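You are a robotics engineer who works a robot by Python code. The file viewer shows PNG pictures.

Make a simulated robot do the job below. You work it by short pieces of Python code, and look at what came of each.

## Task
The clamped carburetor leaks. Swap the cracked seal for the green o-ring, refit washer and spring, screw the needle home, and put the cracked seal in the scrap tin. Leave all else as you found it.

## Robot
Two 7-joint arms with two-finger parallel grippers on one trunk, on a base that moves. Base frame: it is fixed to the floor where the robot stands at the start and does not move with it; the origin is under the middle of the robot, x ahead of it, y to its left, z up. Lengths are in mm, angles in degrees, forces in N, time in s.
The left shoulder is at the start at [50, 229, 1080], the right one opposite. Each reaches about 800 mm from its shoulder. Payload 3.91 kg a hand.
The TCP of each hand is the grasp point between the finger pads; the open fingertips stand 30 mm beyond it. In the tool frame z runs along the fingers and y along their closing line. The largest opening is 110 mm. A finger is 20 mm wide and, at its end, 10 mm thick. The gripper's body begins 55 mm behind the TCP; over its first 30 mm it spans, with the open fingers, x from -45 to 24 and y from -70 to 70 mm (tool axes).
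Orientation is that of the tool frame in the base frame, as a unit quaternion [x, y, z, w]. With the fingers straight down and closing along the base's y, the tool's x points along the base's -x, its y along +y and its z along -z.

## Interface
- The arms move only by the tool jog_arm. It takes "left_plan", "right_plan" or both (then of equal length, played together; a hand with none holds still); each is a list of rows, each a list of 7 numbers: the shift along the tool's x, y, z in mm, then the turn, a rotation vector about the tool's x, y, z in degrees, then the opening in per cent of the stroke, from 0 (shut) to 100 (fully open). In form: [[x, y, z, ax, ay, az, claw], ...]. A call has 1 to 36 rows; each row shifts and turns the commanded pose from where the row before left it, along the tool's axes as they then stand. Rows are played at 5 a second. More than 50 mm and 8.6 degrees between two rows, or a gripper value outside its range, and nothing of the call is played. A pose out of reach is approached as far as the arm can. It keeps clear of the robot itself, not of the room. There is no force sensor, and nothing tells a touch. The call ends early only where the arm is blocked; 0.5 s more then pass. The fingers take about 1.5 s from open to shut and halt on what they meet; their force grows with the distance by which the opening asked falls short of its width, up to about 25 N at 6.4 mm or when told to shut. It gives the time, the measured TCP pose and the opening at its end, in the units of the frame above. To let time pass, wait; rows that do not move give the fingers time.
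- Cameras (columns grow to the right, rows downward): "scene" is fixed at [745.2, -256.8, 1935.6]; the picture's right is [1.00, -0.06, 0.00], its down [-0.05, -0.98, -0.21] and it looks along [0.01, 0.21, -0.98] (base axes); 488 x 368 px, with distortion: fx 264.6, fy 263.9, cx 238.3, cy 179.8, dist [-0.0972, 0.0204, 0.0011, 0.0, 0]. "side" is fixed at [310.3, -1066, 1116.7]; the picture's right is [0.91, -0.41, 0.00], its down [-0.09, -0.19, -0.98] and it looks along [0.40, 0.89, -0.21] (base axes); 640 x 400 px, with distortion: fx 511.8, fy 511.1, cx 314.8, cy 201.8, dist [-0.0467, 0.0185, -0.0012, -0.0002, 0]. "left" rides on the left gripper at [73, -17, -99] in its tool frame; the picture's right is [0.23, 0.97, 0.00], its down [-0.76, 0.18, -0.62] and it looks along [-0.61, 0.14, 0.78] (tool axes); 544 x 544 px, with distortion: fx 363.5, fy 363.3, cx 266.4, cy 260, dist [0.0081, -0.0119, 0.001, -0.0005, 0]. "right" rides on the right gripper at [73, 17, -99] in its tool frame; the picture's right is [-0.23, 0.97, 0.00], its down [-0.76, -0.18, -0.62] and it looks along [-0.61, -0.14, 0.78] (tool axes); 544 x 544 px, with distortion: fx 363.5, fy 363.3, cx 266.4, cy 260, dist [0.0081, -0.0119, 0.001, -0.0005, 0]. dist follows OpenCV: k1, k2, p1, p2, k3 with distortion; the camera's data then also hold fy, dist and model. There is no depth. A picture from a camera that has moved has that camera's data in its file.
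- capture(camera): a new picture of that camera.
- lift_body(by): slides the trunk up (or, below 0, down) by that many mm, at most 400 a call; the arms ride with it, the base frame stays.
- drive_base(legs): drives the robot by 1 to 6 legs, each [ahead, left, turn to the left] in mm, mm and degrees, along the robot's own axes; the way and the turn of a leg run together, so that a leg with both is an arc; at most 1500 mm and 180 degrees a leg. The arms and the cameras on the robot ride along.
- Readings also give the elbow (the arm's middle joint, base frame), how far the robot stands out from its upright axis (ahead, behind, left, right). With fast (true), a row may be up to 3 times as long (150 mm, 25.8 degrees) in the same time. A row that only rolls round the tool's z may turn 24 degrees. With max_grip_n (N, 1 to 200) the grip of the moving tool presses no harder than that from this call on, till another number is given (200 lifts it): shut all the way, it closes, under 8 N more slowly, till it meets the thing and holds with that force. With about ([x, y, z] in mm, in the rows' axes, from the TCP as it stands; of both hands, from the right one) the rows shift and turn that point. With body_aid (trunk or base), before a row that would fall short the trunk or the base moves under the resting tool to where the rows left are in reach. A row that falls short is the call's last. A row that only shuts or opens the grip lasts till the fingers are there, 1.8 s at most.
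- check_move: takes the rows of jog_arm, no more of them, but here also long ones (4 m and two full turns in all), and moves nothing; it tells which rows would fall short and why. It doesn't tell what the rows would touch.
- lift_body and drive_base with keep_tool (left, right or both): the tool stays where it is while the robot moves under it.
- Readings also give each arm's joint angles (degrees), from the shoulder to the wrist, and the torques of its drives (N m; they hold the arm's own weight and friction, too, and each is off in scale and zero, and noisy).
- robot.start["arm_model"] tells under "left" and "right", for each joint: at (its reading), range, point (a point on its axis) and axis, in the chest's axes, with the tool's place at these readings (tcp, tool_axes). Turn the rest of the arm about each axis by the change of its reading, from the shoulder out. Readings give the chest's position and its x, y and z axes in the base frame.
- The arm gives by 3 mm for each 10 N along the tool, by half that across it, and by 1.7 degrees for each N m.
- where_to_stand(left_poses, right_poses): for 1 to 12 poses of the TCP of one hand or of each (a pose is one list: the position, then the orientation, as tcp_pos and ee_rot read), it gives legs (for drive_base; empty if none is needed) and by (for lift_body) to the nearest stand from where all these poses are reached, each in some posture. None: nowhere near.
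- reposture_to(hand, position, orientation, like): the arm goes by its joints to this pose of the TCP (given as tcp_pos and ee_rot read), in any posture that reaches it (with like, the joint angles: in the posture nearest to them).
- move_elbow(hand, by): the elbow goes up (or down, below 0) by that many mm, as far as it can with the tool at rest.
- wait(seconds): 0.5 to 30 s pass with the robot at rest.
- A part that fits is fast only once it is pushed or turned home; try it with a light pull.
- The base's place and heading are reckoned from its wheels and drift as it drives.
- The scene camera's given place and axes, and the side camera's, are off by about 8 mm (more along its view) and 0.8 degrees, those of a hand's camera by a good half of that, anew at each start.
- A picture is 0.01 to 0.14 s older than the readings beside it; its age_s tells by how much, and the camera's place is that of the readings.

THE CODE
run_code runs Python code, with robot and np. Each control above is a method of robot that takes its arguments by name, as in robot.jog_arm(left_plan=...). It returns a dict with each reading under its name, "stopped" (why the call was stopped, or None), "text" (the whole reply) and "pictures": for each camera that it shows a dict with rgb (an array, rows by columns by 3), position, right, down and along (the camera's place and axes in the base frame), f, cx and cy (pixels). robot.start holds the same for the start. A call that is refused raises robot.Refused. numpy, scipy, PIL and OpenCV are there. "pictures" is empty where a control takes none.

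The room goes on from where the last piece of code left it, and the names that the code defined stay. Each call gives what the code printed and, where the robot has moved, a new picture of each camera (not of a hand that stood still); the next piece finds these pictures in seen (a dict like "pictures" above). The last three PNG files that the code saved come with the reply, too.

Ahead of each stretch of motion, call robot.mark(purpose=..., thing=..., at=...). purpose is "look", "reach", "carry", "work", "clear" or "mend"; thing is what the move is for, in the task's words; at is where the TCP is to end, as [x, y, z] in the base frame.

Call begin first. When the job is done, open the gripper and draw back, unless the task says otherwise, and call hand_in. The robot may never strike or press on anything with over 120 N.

Request:
begin()

```text
The code runs in /workdir/runs/start0.
clock: 0.0
left_tcp_pos: [517.8, 238.3, 1066.7]
left_ee_rot: [0.0, 1.0, 0.0, 0.0]
left_finger_gap: 109.9
left_joint angles: [99.5, 37.7, -71.6, 77.9, 92.7, -115.2, 42.0]
left_joint torques: [14.39, -0.51, 5.25, 1.39, -0.05, 0.26, 0.13]
left_elbow: [299.3, 404.3, 1128.0]
right_tcp_pos: [400.9, -114.3, 1095.3]
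right_ee_rot: [-0.001, 1.0, 0.0, 0.0]
right_finger_gap: 109.9
right_joint angles: [103.7, 30.7, -68.5, 100.2, -71.7, 115.2, -104.1]
right_joint torques: [13.41, -1.3, 4.59, -0.71, -0.03, 0.23, 0.02]
right_elbow: [317.6, -370.9, 1152.3]
trunk travel left (down, up): [-300.0, 203.0]
robot x, y, heading: [-1.2, 2.2, 0.0]
stands out: [565.0, 295.0, 474.0, 439.0]
chest position: [-0.5, 0.8, 1080.6]
chest axes: [[1.0, 0.0, 0.0], [0.0, 1.0, 0.0], [0.0, 0.0, 1.0]]
at 0 s; pictures: scene, right, left, side
```

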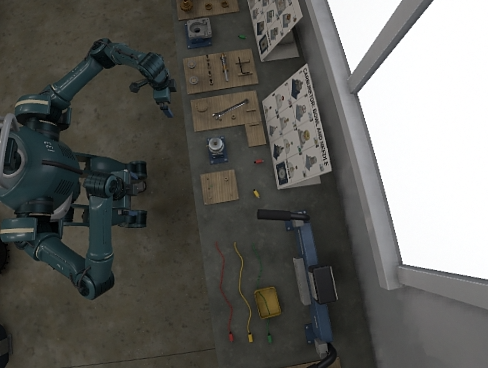

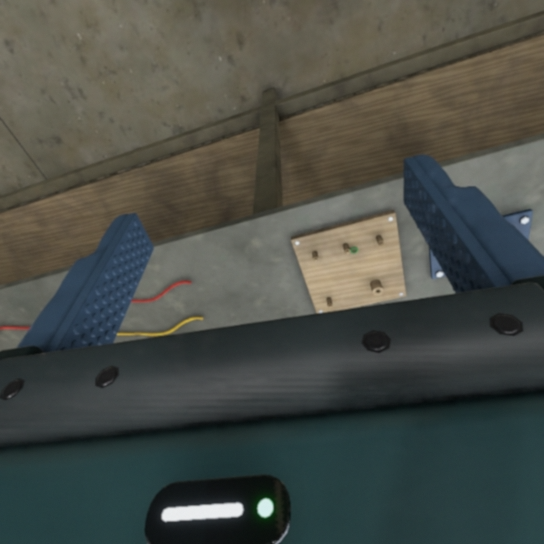

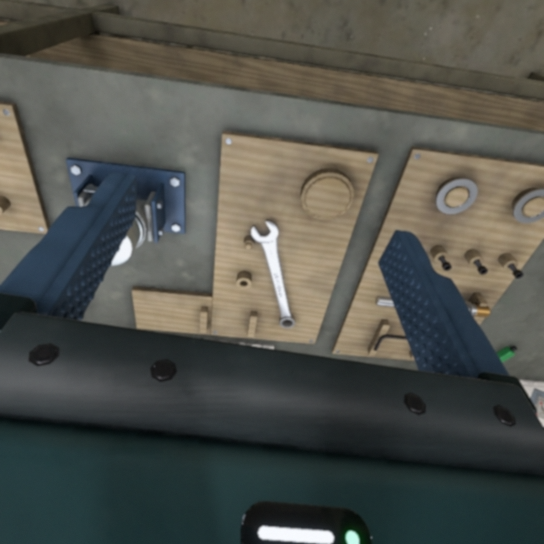

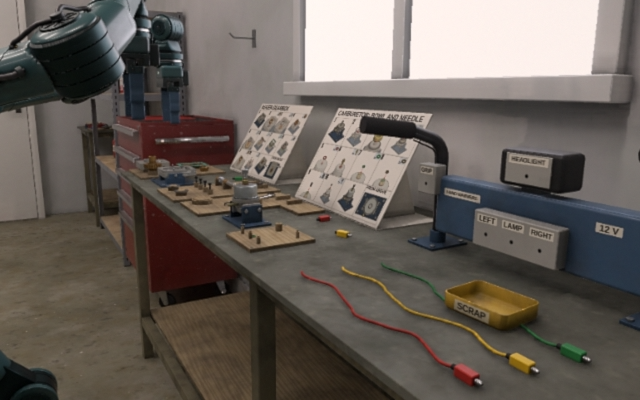

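```python
import numpy as np, cv2
from PIL import Image
print(robot.start.keys())
for k,v in robot.start['pictures'].items():
    print(k,{a:(b if a!='rgb' else b.shape) for a,b in v.items()})
print(robot.start['arm_model'])
def crop(p,box,s,name):
    im=Image.fromarray(p['rgb'] if isinstance(p,dict) else p).crop(box)
    im=im.resize((int(im.width*s),int(im.height*s)),Image.BICUBIC); im.save(name)
P=robot.start['pictures']
crop(P['scene'],(170,60,350,240),6,'a.png')
crop(P['side'],(180,90,460,270),4.5,'b.png')
crop(P['right'],(270,180,544,330),4.5,'c.png')
```

```text
dict_keys(['stopped', 'text', 'clock', 'left_tcp_pos', 'left_ee_rot', 'left_finger_gap', 'left_joint angles', 'left_joint torques', 'left_elbow', 'right_tcp_pos', 'right_ee_rot', 'right_finger_gap', 'right_joint angles', 'right_joint torques', 'right_elbow', 'trunk travel left (down, up)', 'robot x, y, heading', 'stands out', 'chest position', 'chest axes', 'pictures', 'arm_model'])
scene {'position': array([ 745.2, -256.8, 1935.6]), 'right': array([ 0.9984, -0.0559,  0.    ]), 'down': array([-0.0547, -0.9766, -0.2078]), 'along': array([ 0.0116,  0.2075, -0.9782]), 'f': 264.6, 'cx': 238.3, 'cy': 179.8, 'fy': 263.9, 'dist': array([-0.0972,  0.0204,  0.0011,  0.    ,  0.    ]), 'model': 'radial', 'age_s': 0.076, 'rgb': (368, 488, 3)}
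right {'position': array([ 328.2,  -97. , 1194.8]), 'right': array([0.2271, 0.9738, 0.0011]), 'down': array([ 0.7613, -0.1783,  0.6234]), 'along': array([ 0.6073, -0.1407, -0.782 ]), 'f': 363.5, 'cx': 266.4, 'cy': 260.0, 'fy': 363.3, 'dist': array([ 0.0081, -0.0119,  0.001 , -0.0005,  0.    ]), 'model': 'radial', 'age_s': 0.033, 'rgb': (544, 544, 3)}
left {'position': array([ 444.4,  220.2, 1165.3]), 'right': array([-2.295e-01,  9.733e-01,  9.000e-04]), 'down': array([0.7607, 0.1788, 0.6239]), 'along': array([ 0.6071,  0.1439, -0.7815]), 'f': 363.5, 'cx': 266.4, 'cy': 260.0, 'fy': 363.3, 'dist': array([ 0.0081, -0.0119,  0.001 , -0.0005,  0.    ]), 'model': 'radial', 'age_s': 0.021, 'rgb': (544, 544, 3)}
side {'position': array([  310.3, -1066. ,  1116.7]), 'right': array([ 0.9115, -0.4114,  0.    ]), 'down': array([-0.0879, -0.1946, -0.9769]), 'along': array([ 0.4019,  0.8904, -0.2135]), 'f': 511.8, 'cx': 314.8, 'cy': 201.8, 'fy': 511.1, 'dist': array([-0.0467,  0.0185, -0.0012, -0.0002,  0.    ]), 'model': 'radial', 'age_s': 0.094, 'rgb': (400, 640, 3)}
{'left': {'at': [99.47, 37.71, -71.59, 77.91, 92.67, -115.17, 42.04], 'range': [[-66.0, 170.0], [-23.0, 147.0], [-147.0, 147.0], [2.0, 144.0], [-164.0, 164.0], [-115.0, 115.0], [-172.0, 172.0]], 'point': [[50.0, 164.6, 0.0], [50.0, 229.0, 0.0], [122.6, 285.9, 12.1], [302.3, 403.6, 48.5], [380.0, 360.6, 90.1], [517.1, 237.0, 176.9], [517.1, 237.0, 121.9]], 'axis': [[0.0, -1.0, 0.0], [-0.1645, 0.0, 0.9864], [-0.7803, -0.6117, -0.1301], [0.3466, -0.2499, -0.9041], [-0.6725, 0.6058, -0.4252], [-0.6694, -0.7429, 0.0002], [0.0002, 0.0001, 1.0]], 'slides': [False, False, False, False, False, False, False], 'tcp': [517.1, 237.0, -13.1], 'tool_axes': [[-1.0, -0.0004, 0.0002], [-0.0004, 1.0, -0.0001], [-0.0002, -0.0001, -1.0]]},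 'right': {'at': [103.72, 30.66, -68.49, 100.18, -71.7, 115.16, -104.07], 'range': [[-66.0, 170.0], [-23.0, 147.0], [-147.0, 147.0], [2.0, 144.0], [-164.0, 164.0], [-115.0, 115.0], [-172.0, 172.0]], 'point': [[50.0, -164.6, 0.0], [50.0, -229.0, 0.0], [127.7, -276.4, 19.0], [316.5, -371.1, 72.6], [355.4, -294.0, 119.1], [400.4, -114.9, 205.9], [400.4, -114.9, 150.9]], 'axis': [[0.0, -1.0, 0.0], [0.2372, 0.0, -0.9715], [0.8356, -0.51, 0.2041], [-0.4023, -0.3154, 0.8595], [0.2203, 0.8779, 0.4253], [-0.97, 0.2432, 0.0005], [-0.0004, 0.0002, -1.0]], 'slides': [False, False, False, False, False, False, False], 'tcp': [400.3, -114.9, 15.9], 'tool_axes': [[-1.0, 0.0, 0.0004], [0.0, 1.0, 0.0002], [-0.0004, 0.0002, -1.0]]}}
at 0 s; pictures: a.png, b.png, c.png
```

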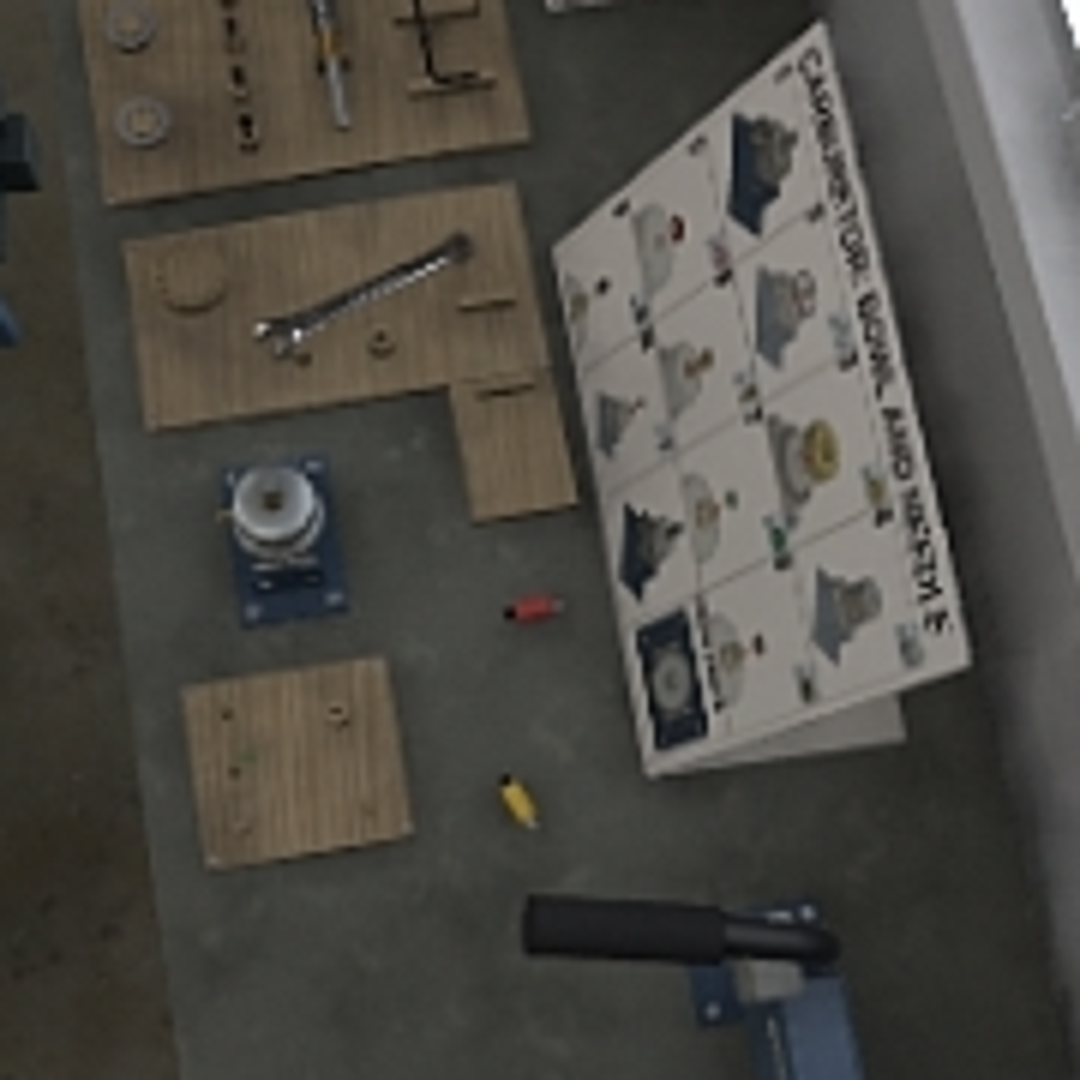

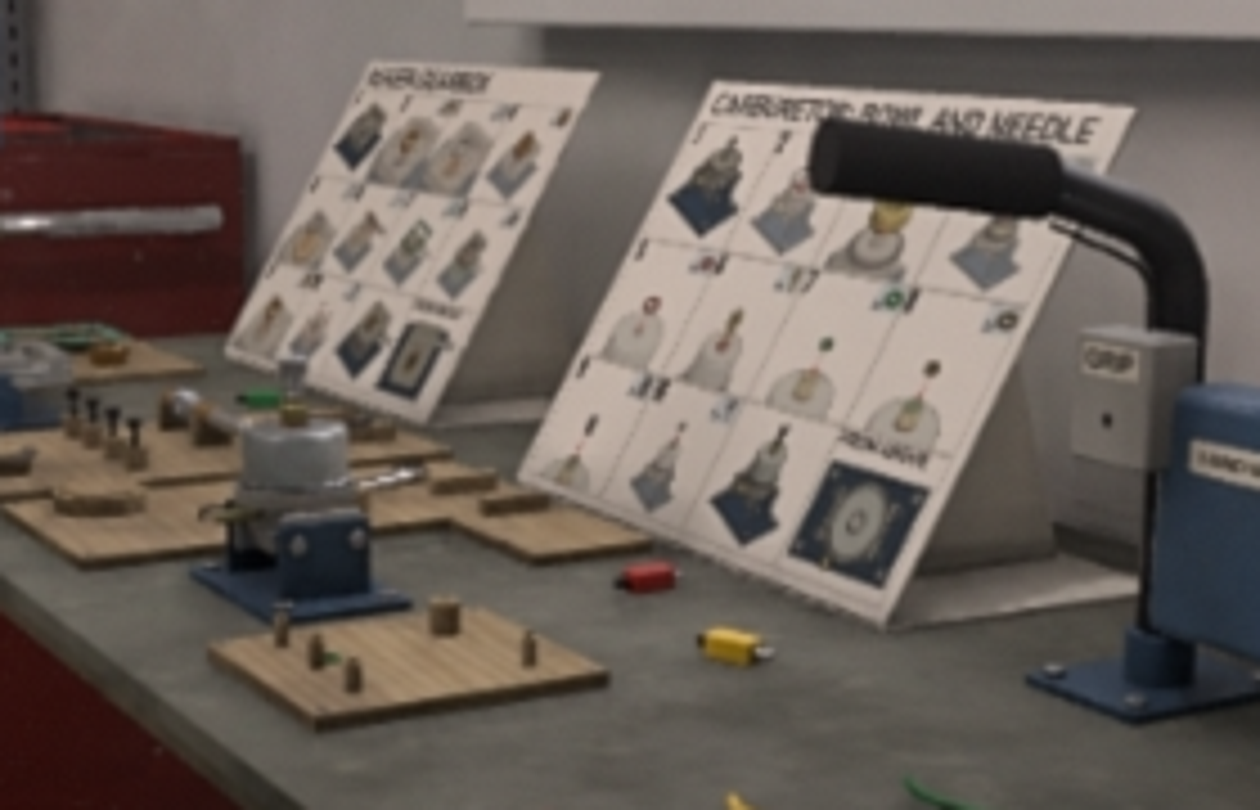

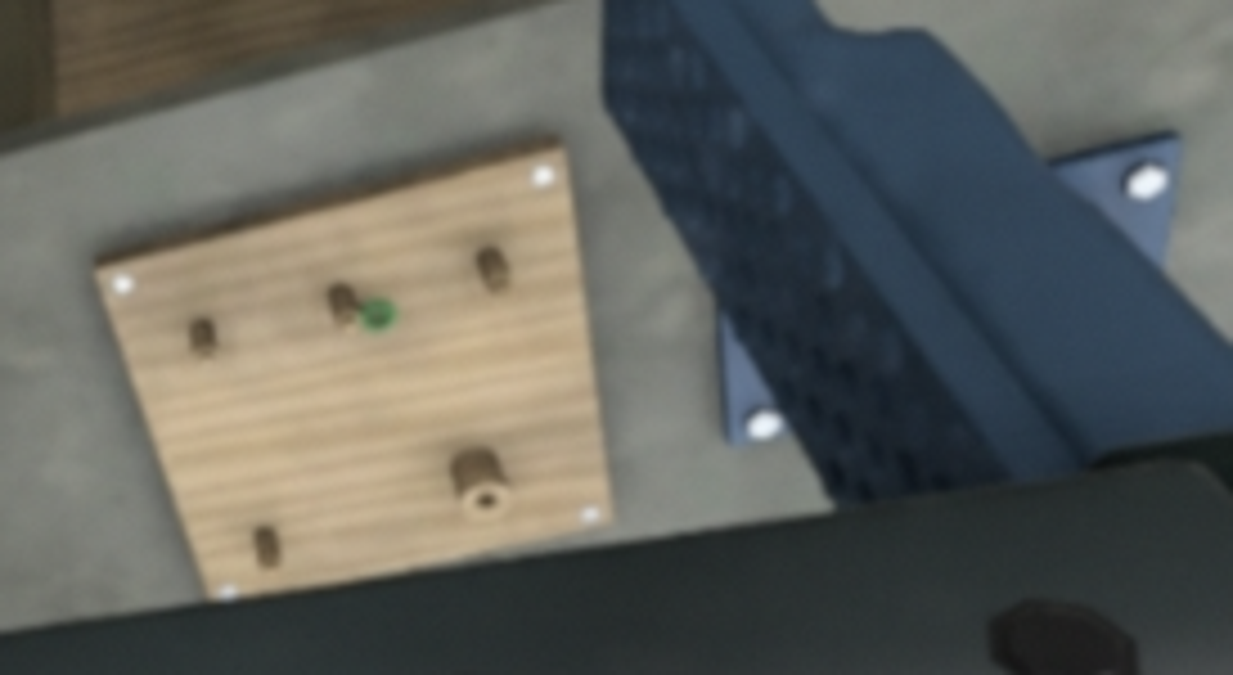

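```python
from scipy.spatial.transform import Rotation as Rot
from scipy.optimize import least_squares
def cap(cam,n=1):
    acc=None
    for i in range(n):
        r=robot.capture(camera=cam); p=r['pictures'][cam]
        acc=p['rgb'].astype(float) if acc is None else acc+p['rgb']
    p=dict(p); p['f32']=acc/n; p['rgb']=np.clip(acc/n+.5,0,255).astype(np.uint8); p['r']={k:v for k,v in r.items() if k!='pictures'}
    return p
def K(p): return np.array([[p['f'],0,p['cx']],[0,p['fy'],p['cy']],[0,0,1.]])
def Rc(p):
    M=np.array([p['right'],p['down'],p['along']]); u,s,vt=np.linalg.svd(M); return u@vt
def ray(p,uv):
    x=cv2.undistortPoints(np.array([[uv]],float),K(p),np.array(p['dist'],float))[0,0]
    d=Rc(p).T@np.array([x[0],x[1],1]); return np.array(p['position'],float),d/np.linalg.norm(d)
def proj(p,X):
    X=np.atleast_2d(np.array(X,float)); Y=(X-p['position'])@Rc(p).T
    return cv2.projectPoints(Y,np.zeros(3),np.zeros(3),K(p),np.array(p['dist'],float))[0][:,0].squeeze()
def onz(p,uv,z):
    o,d=ray(p,uv); return o+d*(z-o[2])/d[2]
def tri(*obs):
    A=np.zeros((3,3));b=np.zeros(3);rs=[ray(p,uv) for p,uv in obs]
    for o,d in rs:
        M=np.eye(3)-np.outer(d,d);A+=M;b+=M@o
    X=np.linalg.solve(A,b)
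    return X.round(1),[round(float(np.linalg.norm(np.cross(X-o,d))),1) for o,d in rs]
np.set_printoptions(suppress=True,precision=2,linewidth=160)
S0={c:cap(c,8) for c in ['scene','side','left','right']}
print(S0['side']['r']['clock'])
crop(S0['side'],(215,160,325,255),11,'a.png')
crop(S0['side'],(285,100,445,235),8,'b.png')
crop(S0['left'],(40,130,220,310),6,'c.png')
```

```text
Traceback (most recent call last):
  File "code2", line 30, in <module>
    print(S0['side']['r']['clock'])
          ~~~~~~~~~~~~~~~^^^^^^^^^
KeyError: 'clock'
at 0 s; pictures: none, as the robot has not moved
```

```python
print(S0['side']['r'])
crop(S0['side'],(215,160,325,255),11,'a.png')
crop(S0['side'],(285,100,445,235),8,'b.png')
crop(S0['left'],(40,130,220,310),6,'c.png')
```

```text
{'stopped': None, 'text': 'taken', 'taken': ''}
at 0 s; pictures: a.png, b.png, c.png
```

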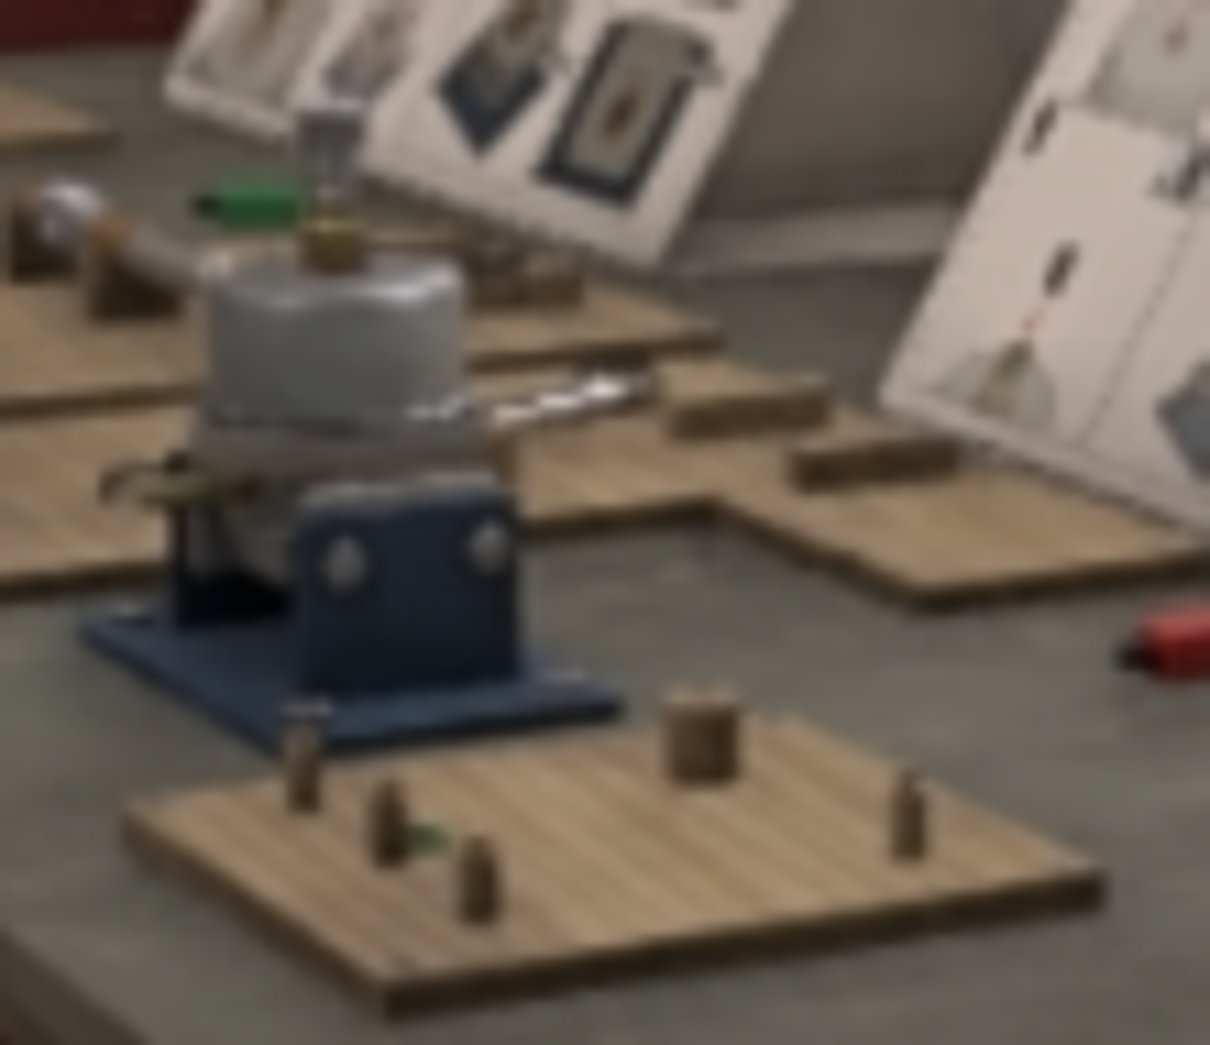

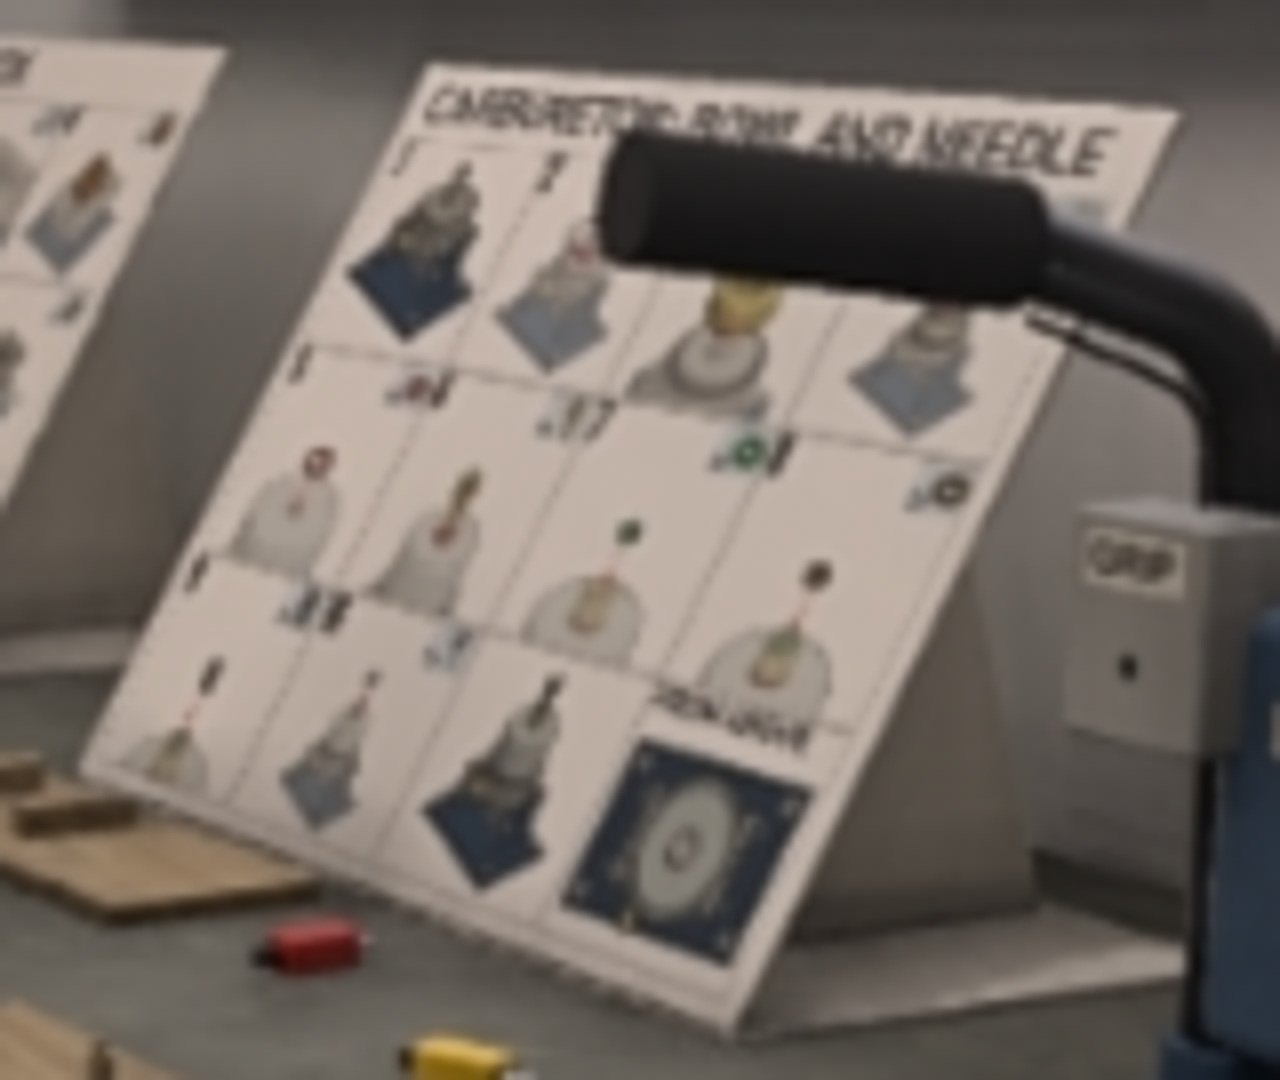

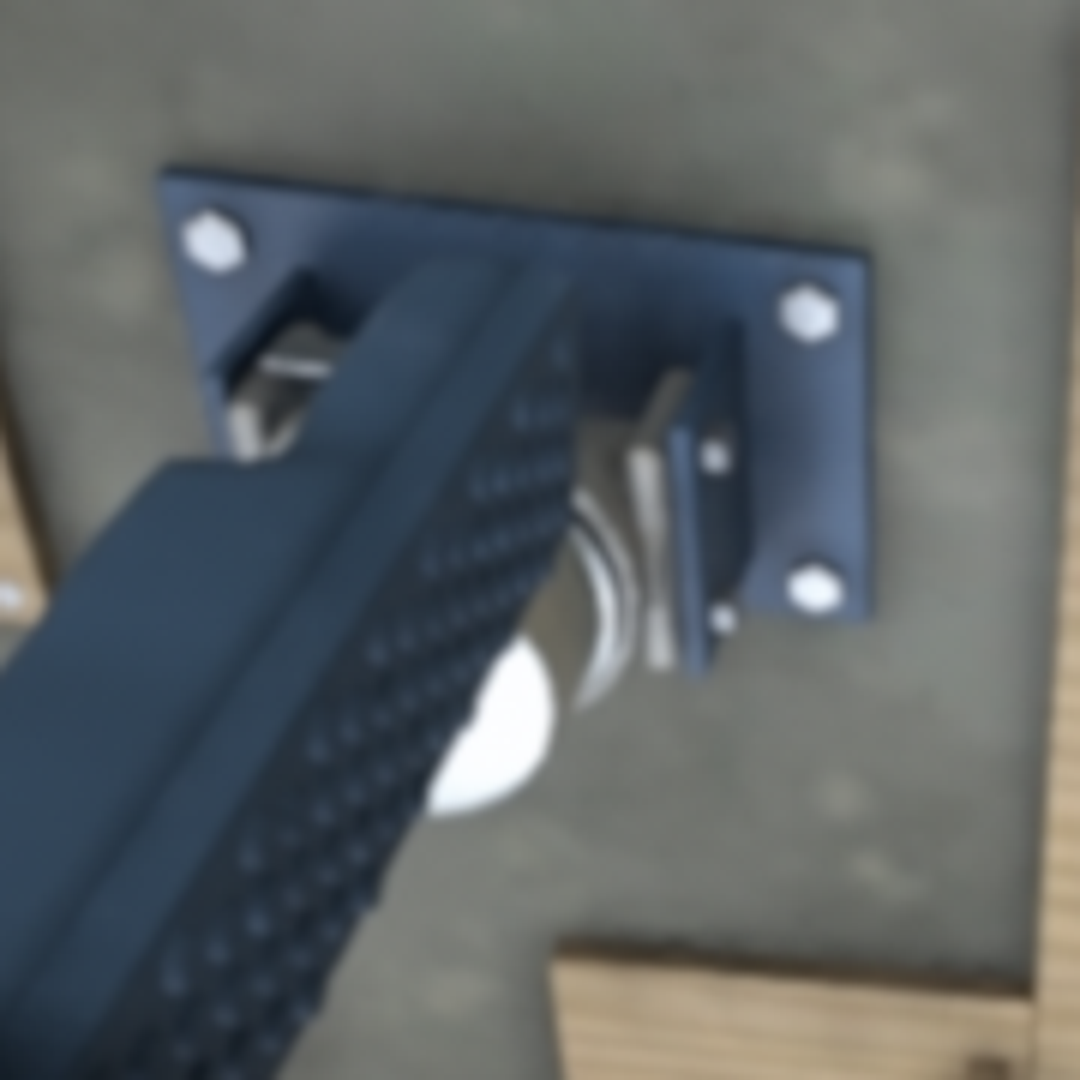

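```python
def cp(x,y,ox,oy,s): return (ox+x/s-.5,oy+y/s-.5)
sc=lambda x,y:(S0['scene'],cp(x,y,170,60,6))
sd=lambda x,y:(S0['side'],cp(x,y,215,160,11))
rt=lambda x,y:(S0['right'],cp(x,y,270,180,4.5))
lf=lambda x,y:(S0['left'],cp(x,y,40,130,6))
print('board',tri(sc(183,690),sd(125,818),rt(565,148)))
print(tri(sc(208,868),sd(388,992),rt(97,268)))
print(tri(sc(413,832),sd(1103,876),rt(210,598)))
print(tri(sc(385,657),sd(795,715),rt(612,520)))
print('oring',tri(sc(247,757),sd(425,838),rt(379,315)))
print('socket top',tri(sc(338,711),sd(703,697),rt(486,498)))
print('plate bolts',tri(rt(1146,181),lf(214,241)), tri(rt(1146,181),lf(214,241),sc(252,611),sd(305,712)))
print(tri(rt(764,424),sc(335,598),sd(565,680)))
print(tri(lf(808,314),sc(234,477),sd(130,615)))
print(tri(lf(815,588),sc(314,465)))
print('needle top',tri(sc(271,497),sd(330,108)))
print('nut',tri(sc(271,499),sd(332,235)))
crop(S0['scene'],(195,125,245,210),13,'a.png')
crop(S0['scene'],(200,200,340,368),6,'b.png')
crop(S0['side'],(400,250,600,400),6,'c.png')
```

```text
board (array([588.2,  11.2, 806.1]), [6.1, 8.2, 7.4])
(array([ 601.2, -121. ,  805.7]), [7.3, 6.9, 6.8])
(array([ 749.2, -106. ,  805.4]), [9.4, 5.3, 9.6])
(array([737.3,  25.8, 807.7]), [7.2, 6.6, 8.2])
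oring (array([633.1, -42.9, 810.4]), [7.0, 6.9, 7.3])
socket top (array([700.9, -17. , 825.4]), [7.8, 6.6, 8.3])
plate bolts (array([585.4, 106.6, 894.8]), [12.8, 12.8]) (array([633.8,  93.1, 821.7]), [55.0, 22.0, 26.0, 21.3])
(array([702.8,  72. , 808.8]), [9.3, 7.7, 8.2])
(array([631.6, 171.9, 811.4]), [8.2, 6.3, 9.7])
(array([693.4, 175.9, 820.5]), [4.5, 4.5])
needle top (array([665. , 118.8, 928.3]), [6.1, 6.1])
nut (array([664.9, 127.5, 898.9]), [3.9, 3.9])
at 0 s; pictures: a.png, b.png, c.png
```

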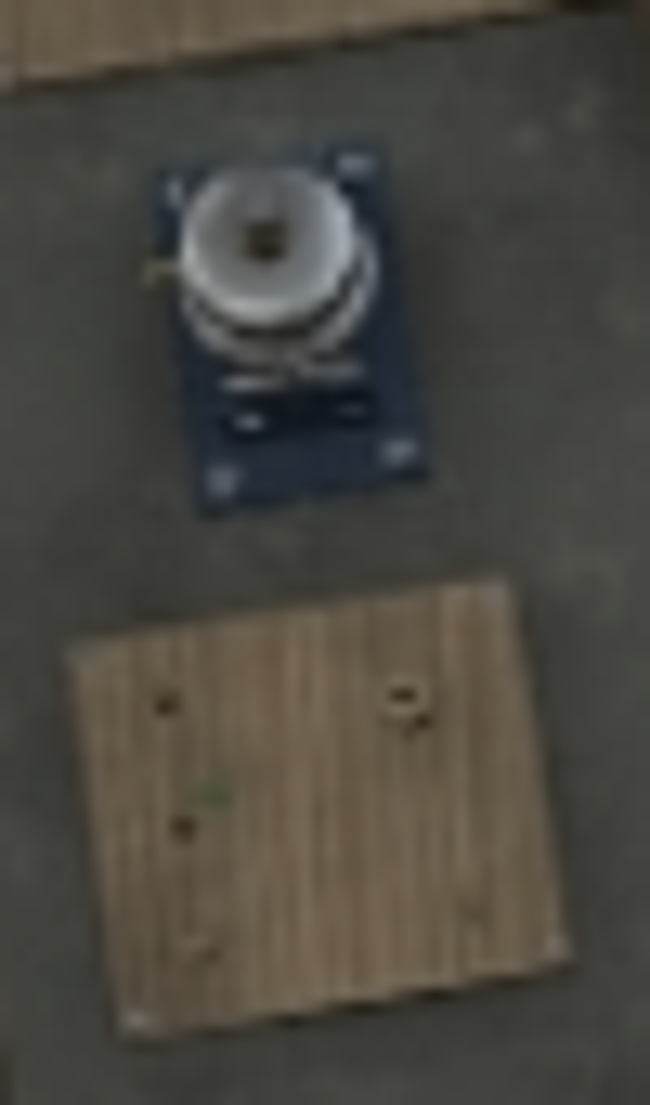

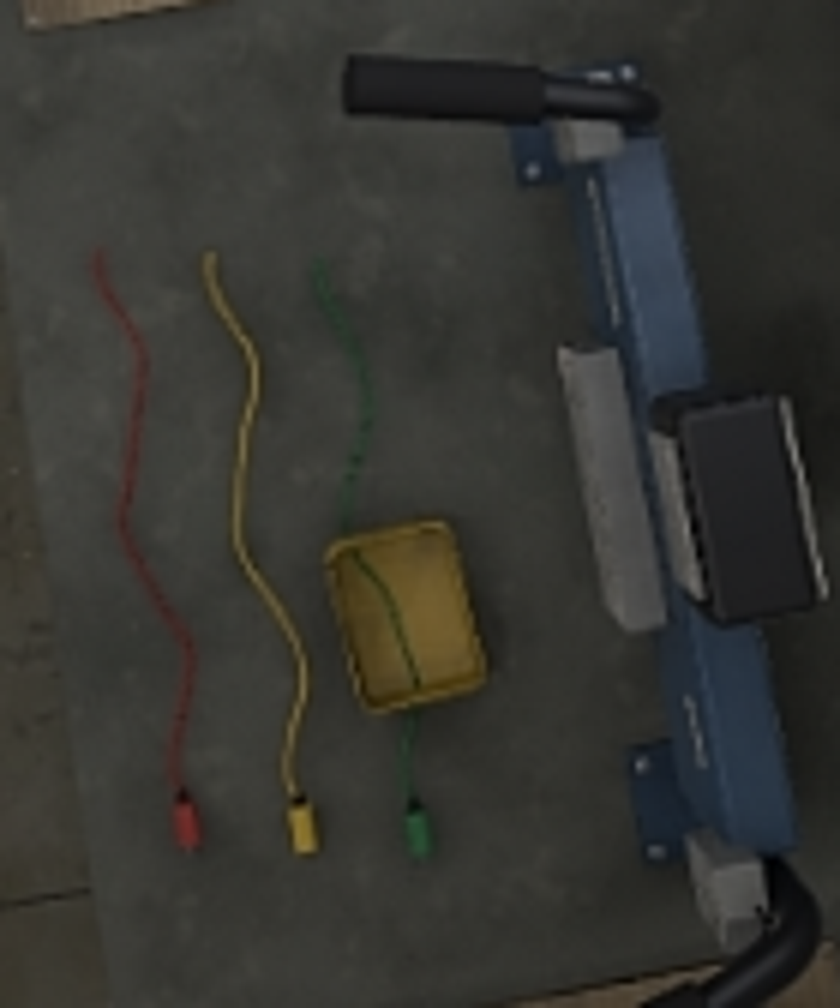

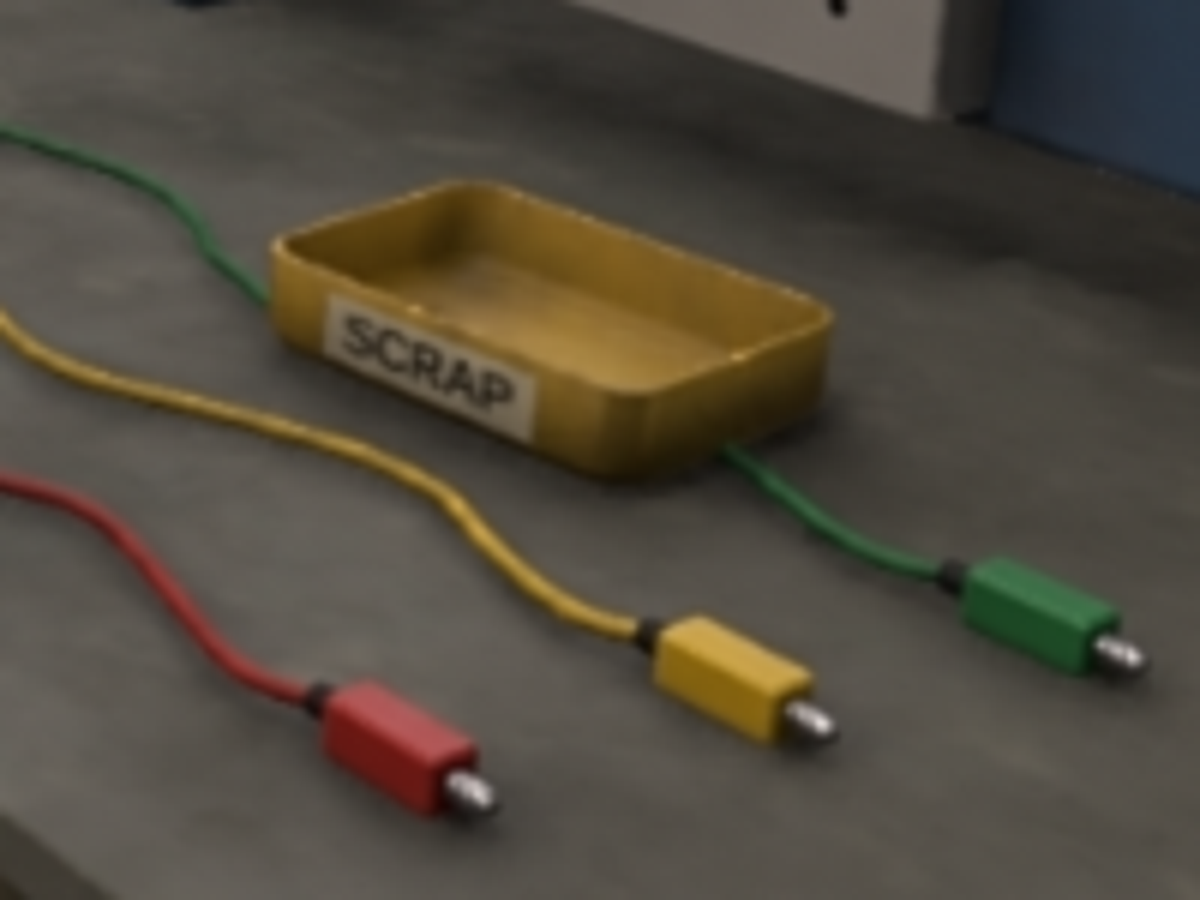

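```python
def pose(r,h): return np.array(r[h+'_tcp_pos'],float),Rot.from_quat(r[h+'_ee_rot']).as_matrix()
st=robot.start
print('tin',tri((S0['scene'],cp(408,615,200,200,6)),(S0['side'],cp(553,283,400,250,6))))
for uv in [(147,217),(146,170),(125,195)]: print('base',onz(S0['scene'],uv,100),onz(S0['scene'],uv,300))
for uv in [(190,150),(200,250),(215,350)]: print('edge',onz(S0['scene'],uv,800))
def draw(p,pts,box,s,name,col=(255,0,0)):
    im=np.array(Image.fromarray(p['rgb']).crop(box).resize((int((box[2]-box[0])*s),int((box[3]-box[1])*s)),Image.BICUBIC))
    for u,v in np.atleast_2d(pts):
        cv2.drawMarker(im,(int(round((u+.5-box[0])*s)),int(round((v+.5-box[1])*s))),col,cv2.MARKER_CROSS,12,1)
    if name: Image.fromarray(im).save(name)
    return im
for h,nm in [('right','a.png'),('left','b.png')]:
    t,R=pose(st,h)
    print(h,'cam in tool',R.T@(S0[h]['position']-t),(Rc(S0[h])@R).round(4))
    pts=[t+R@np.array([x,s*y,z]) for s in(-1,1) for x in(-10,10) for y,z in[(55,30),(65,30),(55,0)]]
    draw(S0[h],proj(S0[h],pts),(0,120,544,400),2.6,nm)
q=[0,1,0,0]
print(robot.where_to_stand(left_poses=[[660,120,950]+q,[660,120,1020]+q],right_poses=[[660,120,930]+q,[630,-45,836]+q,[790,-480,880]+q])['text'])
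```

```text
tin (array([ 846.1, -526.6,  815.6]), [1.7, 1.7])
base [116.3  -97.08 100.  ] [ 184.82 -114.49  300.  ]
base [104.19 242.76 100.  ] [174.03 188.33 300.  ]
base [-46.11  67.2  100.  ] [ 40.11  31.9  300.  ]
edge [548.55 134.11 800.  ]
edge [ 581.78 -307.56  800.  ]
edge [ 626.79 -706.11  800.  ]
right cam in tool [ 72.67  17.45 -99.5 ] [[-0.23  0.97 -0.  ]
 [-0.76 -0.18 -0.62]
 [-0.61 -0.14  0.78]]
left cam in tool [ 73.4 -18.1 -98.6] [[ 0.23  0.97 -0.  ]
 [-0.76  0.18 -0.62]
 [-0.61  0.14  0.78]]
legs: [[225.0, -75.0, 0.0], [0.0, 0.0, 15.0]]
by: 0.0
at 0 s; pictures: scene, side, a.png, b.png
```

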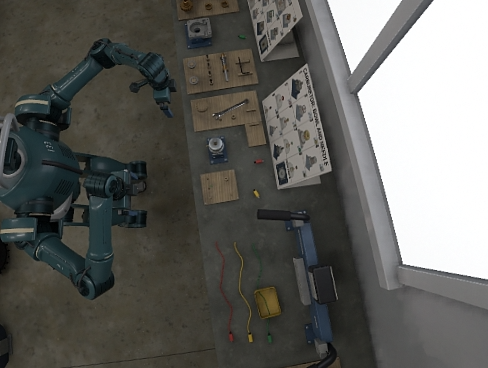

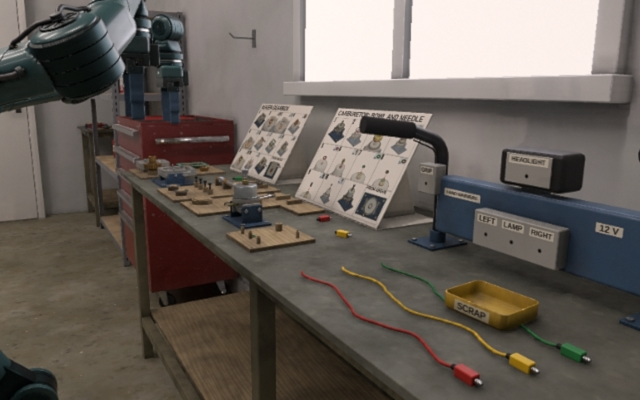

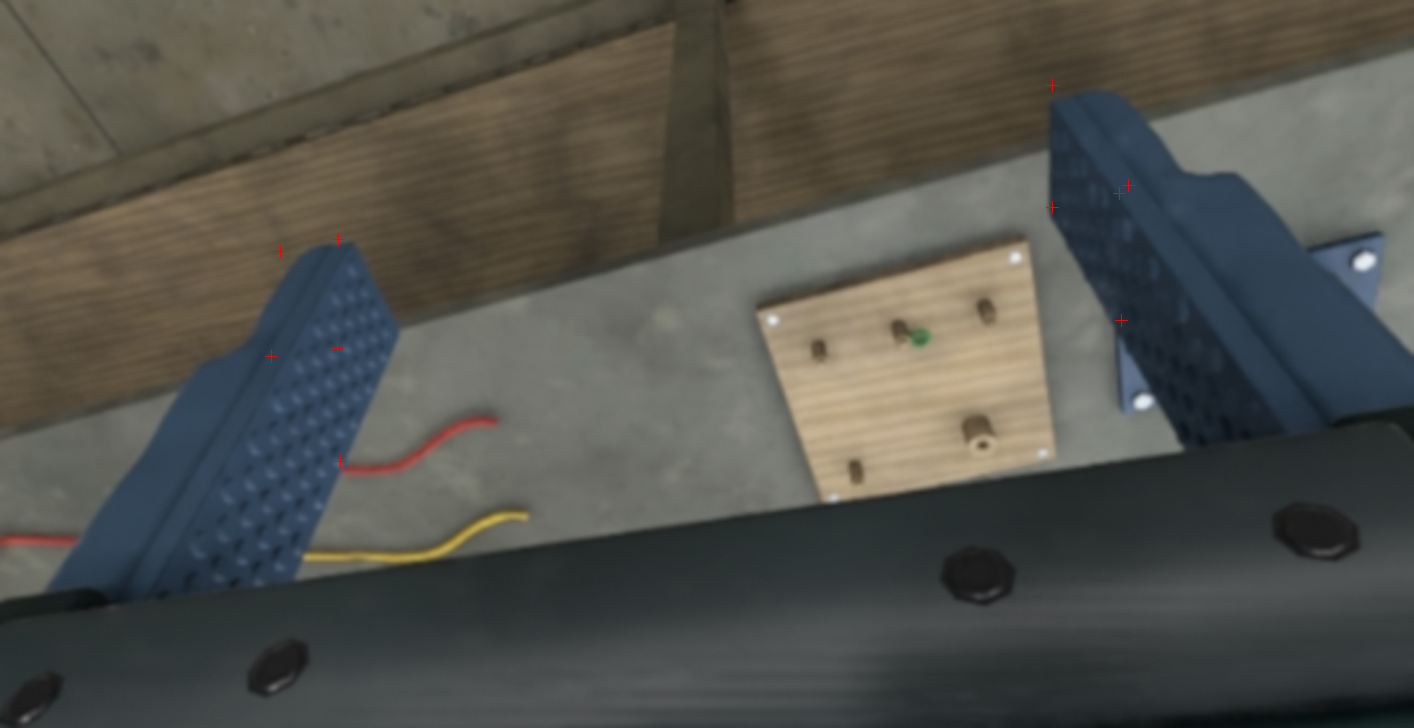

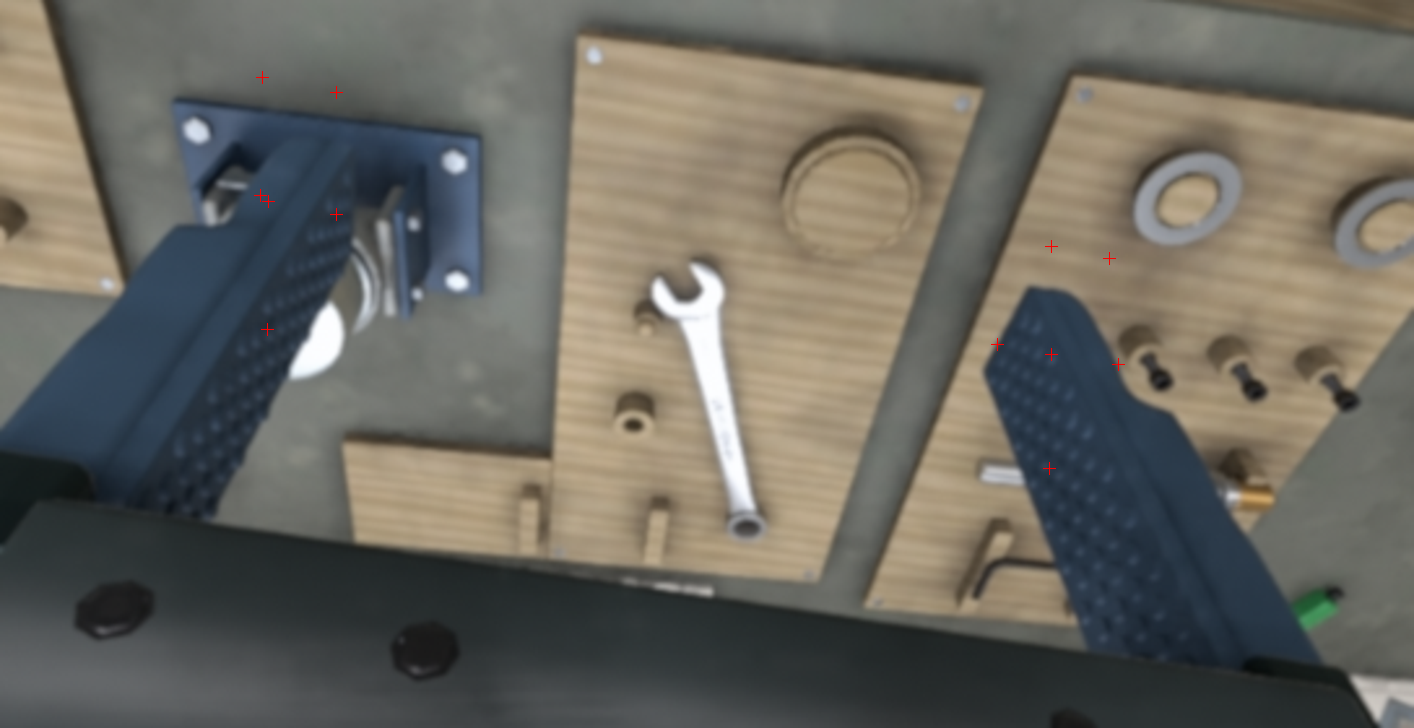

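```python
robot.mark(purpose="reach",thing="needle",at=[718,245,1187])
r=robot.lift_body(by=120); print(r['text'])
r=robot.drive_base(legs=[[255,-100,10]]); print(r['text'])
last=r
```

```text
clock: 2.0
left_tcp_pos: [517.2, 236.7, 1186.3]
left_ee_rot: [-0.001, 1.0, 0.0, 0.0]
left_finger_gap: 109.9
left_joint angles: [99.4, 37.7, -71.5, 77.9, 92.6, -115.2, 42.1]
left_joint torques: [15.17, -0.97, 5.46, 1.09, 0.02, 0.14, 0.08]
left_elbow: [303.4, 405.3, 1246.1]
right_tcp_pos: [400.7, -115.4, 1215.1]
right_ee_rot: [-0.001, 1.0, 0.0, 0.0]
right_finger_gap: 109.9
right_joint angles: [103.7, 30.7, -68.4, 100.2, -71.7, 115.2, -104.1]
right_joint torques: [14.02, -1.76, 5.02, -0.79, 0.06, 0.34, -0.02]
right_elbow: [318.8, -370.7, 1271.0]
trunk travel left (down, up): [-420.0, 83.0]
robot x, y, heading: [-1.2, 2.2, 0.0]
stands out: [566.0, 295.0, 474.0, 439.0]
chest position: [0.5, -0.7, 1200.1]
chest axes: [[1.0, 0.0, -0.0002], [0.0, 1.0, 0.0], [0.0002, 0.0, 1.0]]
clock: 4.2
left_tcp_pos: [730.7, 243.3, 1186.4]
left_ee_rot: [-0.086, 0.996, 0.0, 0.0]
left_finger_gap: 109.9
left_joint angles: [99.5, 37.7, -71.5, 77.9, 92.6, -115.2, 42.1]
left_joint torques: [14.6, -0.23, 5.23, 1.36, -0.03, 0.25, 0.1]
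left_elbow: [491.8, 368.9, 1249.9]
right_tcp_pos: [677.1, -124.3, 1216.4]
right_ee_rot: [-0.086, 0.996, 0.0, 0.0]
right_finger_gap: 109.9
right_joint angles: [103.8, 30.6, -68.4, 100.1, -71.7, 115.3, -104.1]
right_joint torques: [13.87, -0.82, 4.91, -0.83, -0.03, 0.21, 0.01]
right_elbow: [636.3, -389.9, 1269.5]
trunk travel left (down, up): [-419.0, 84.0]
robot x, y, heading: [267.3, -74.9, 9.9]
stands out: [566.0, 295.0, 474.0, 439.0]
chest position: [263.5, -78.9, 1198.6]
chest axes: [[0.9855, 0.1699, -0.0004], [-0.1699, 0.9855, 0.0], [0.0004, 0.0, 1.0]]
at 4 s; pictures: scene, right, left, side
```

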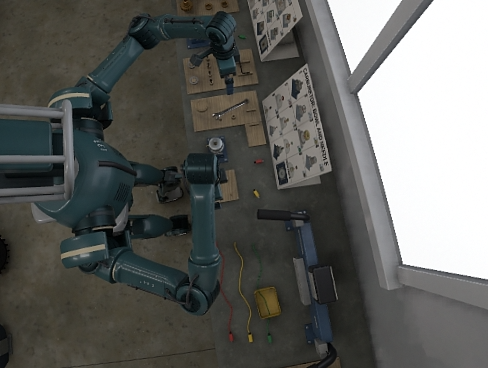

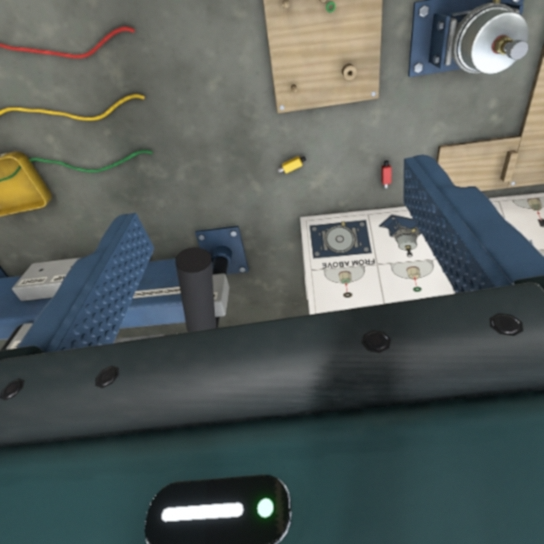

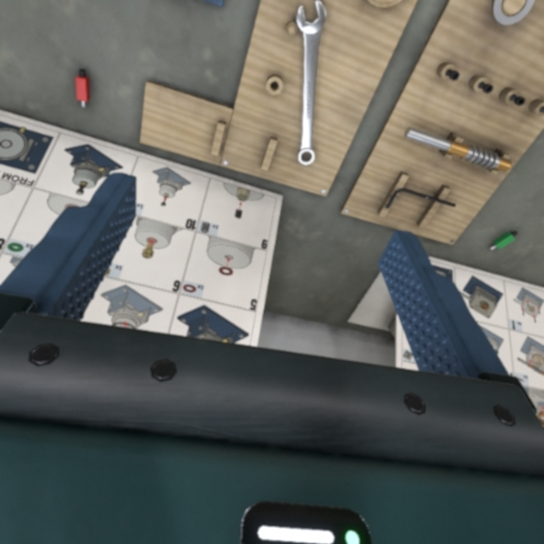

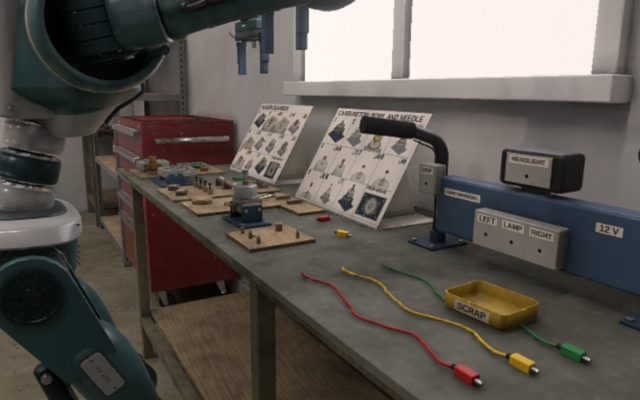

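```python
S1={c:cap(c,8) for c in ['scene','side','left','right']}; r1=last
def crop2(p,box,s,name,rot=0):
    im=Image.fromarray(p['rgb']).crop(box)
    im=im.resize((int(im.width*s),int(im.height*s)),Image.LANCZOS).rotate(rot,expand=True); im.save(name)
crop2(S1['right'],(400,0,544,100),9,'a.png')
crop2(S1['left'],(0,110,290,350),4.5,'b.png',180)
crop2(S1['right'],(295,195,465,320),7,'c.png',180)
for h in ['left','right']:
    t,R=pose(r1,h); print(h,R.T@(S1[h]['position']-t), S1[h]['position'])
```

```text
left [ 71.74 -17.36 -98.3 ] [ 663.   213.9 1284.7]
right [ 73.77  18.82 -98.2 ] [ 601.2 -118.4 1314.6]
at 4 s; pictures: a.png, b.png, c.png
```

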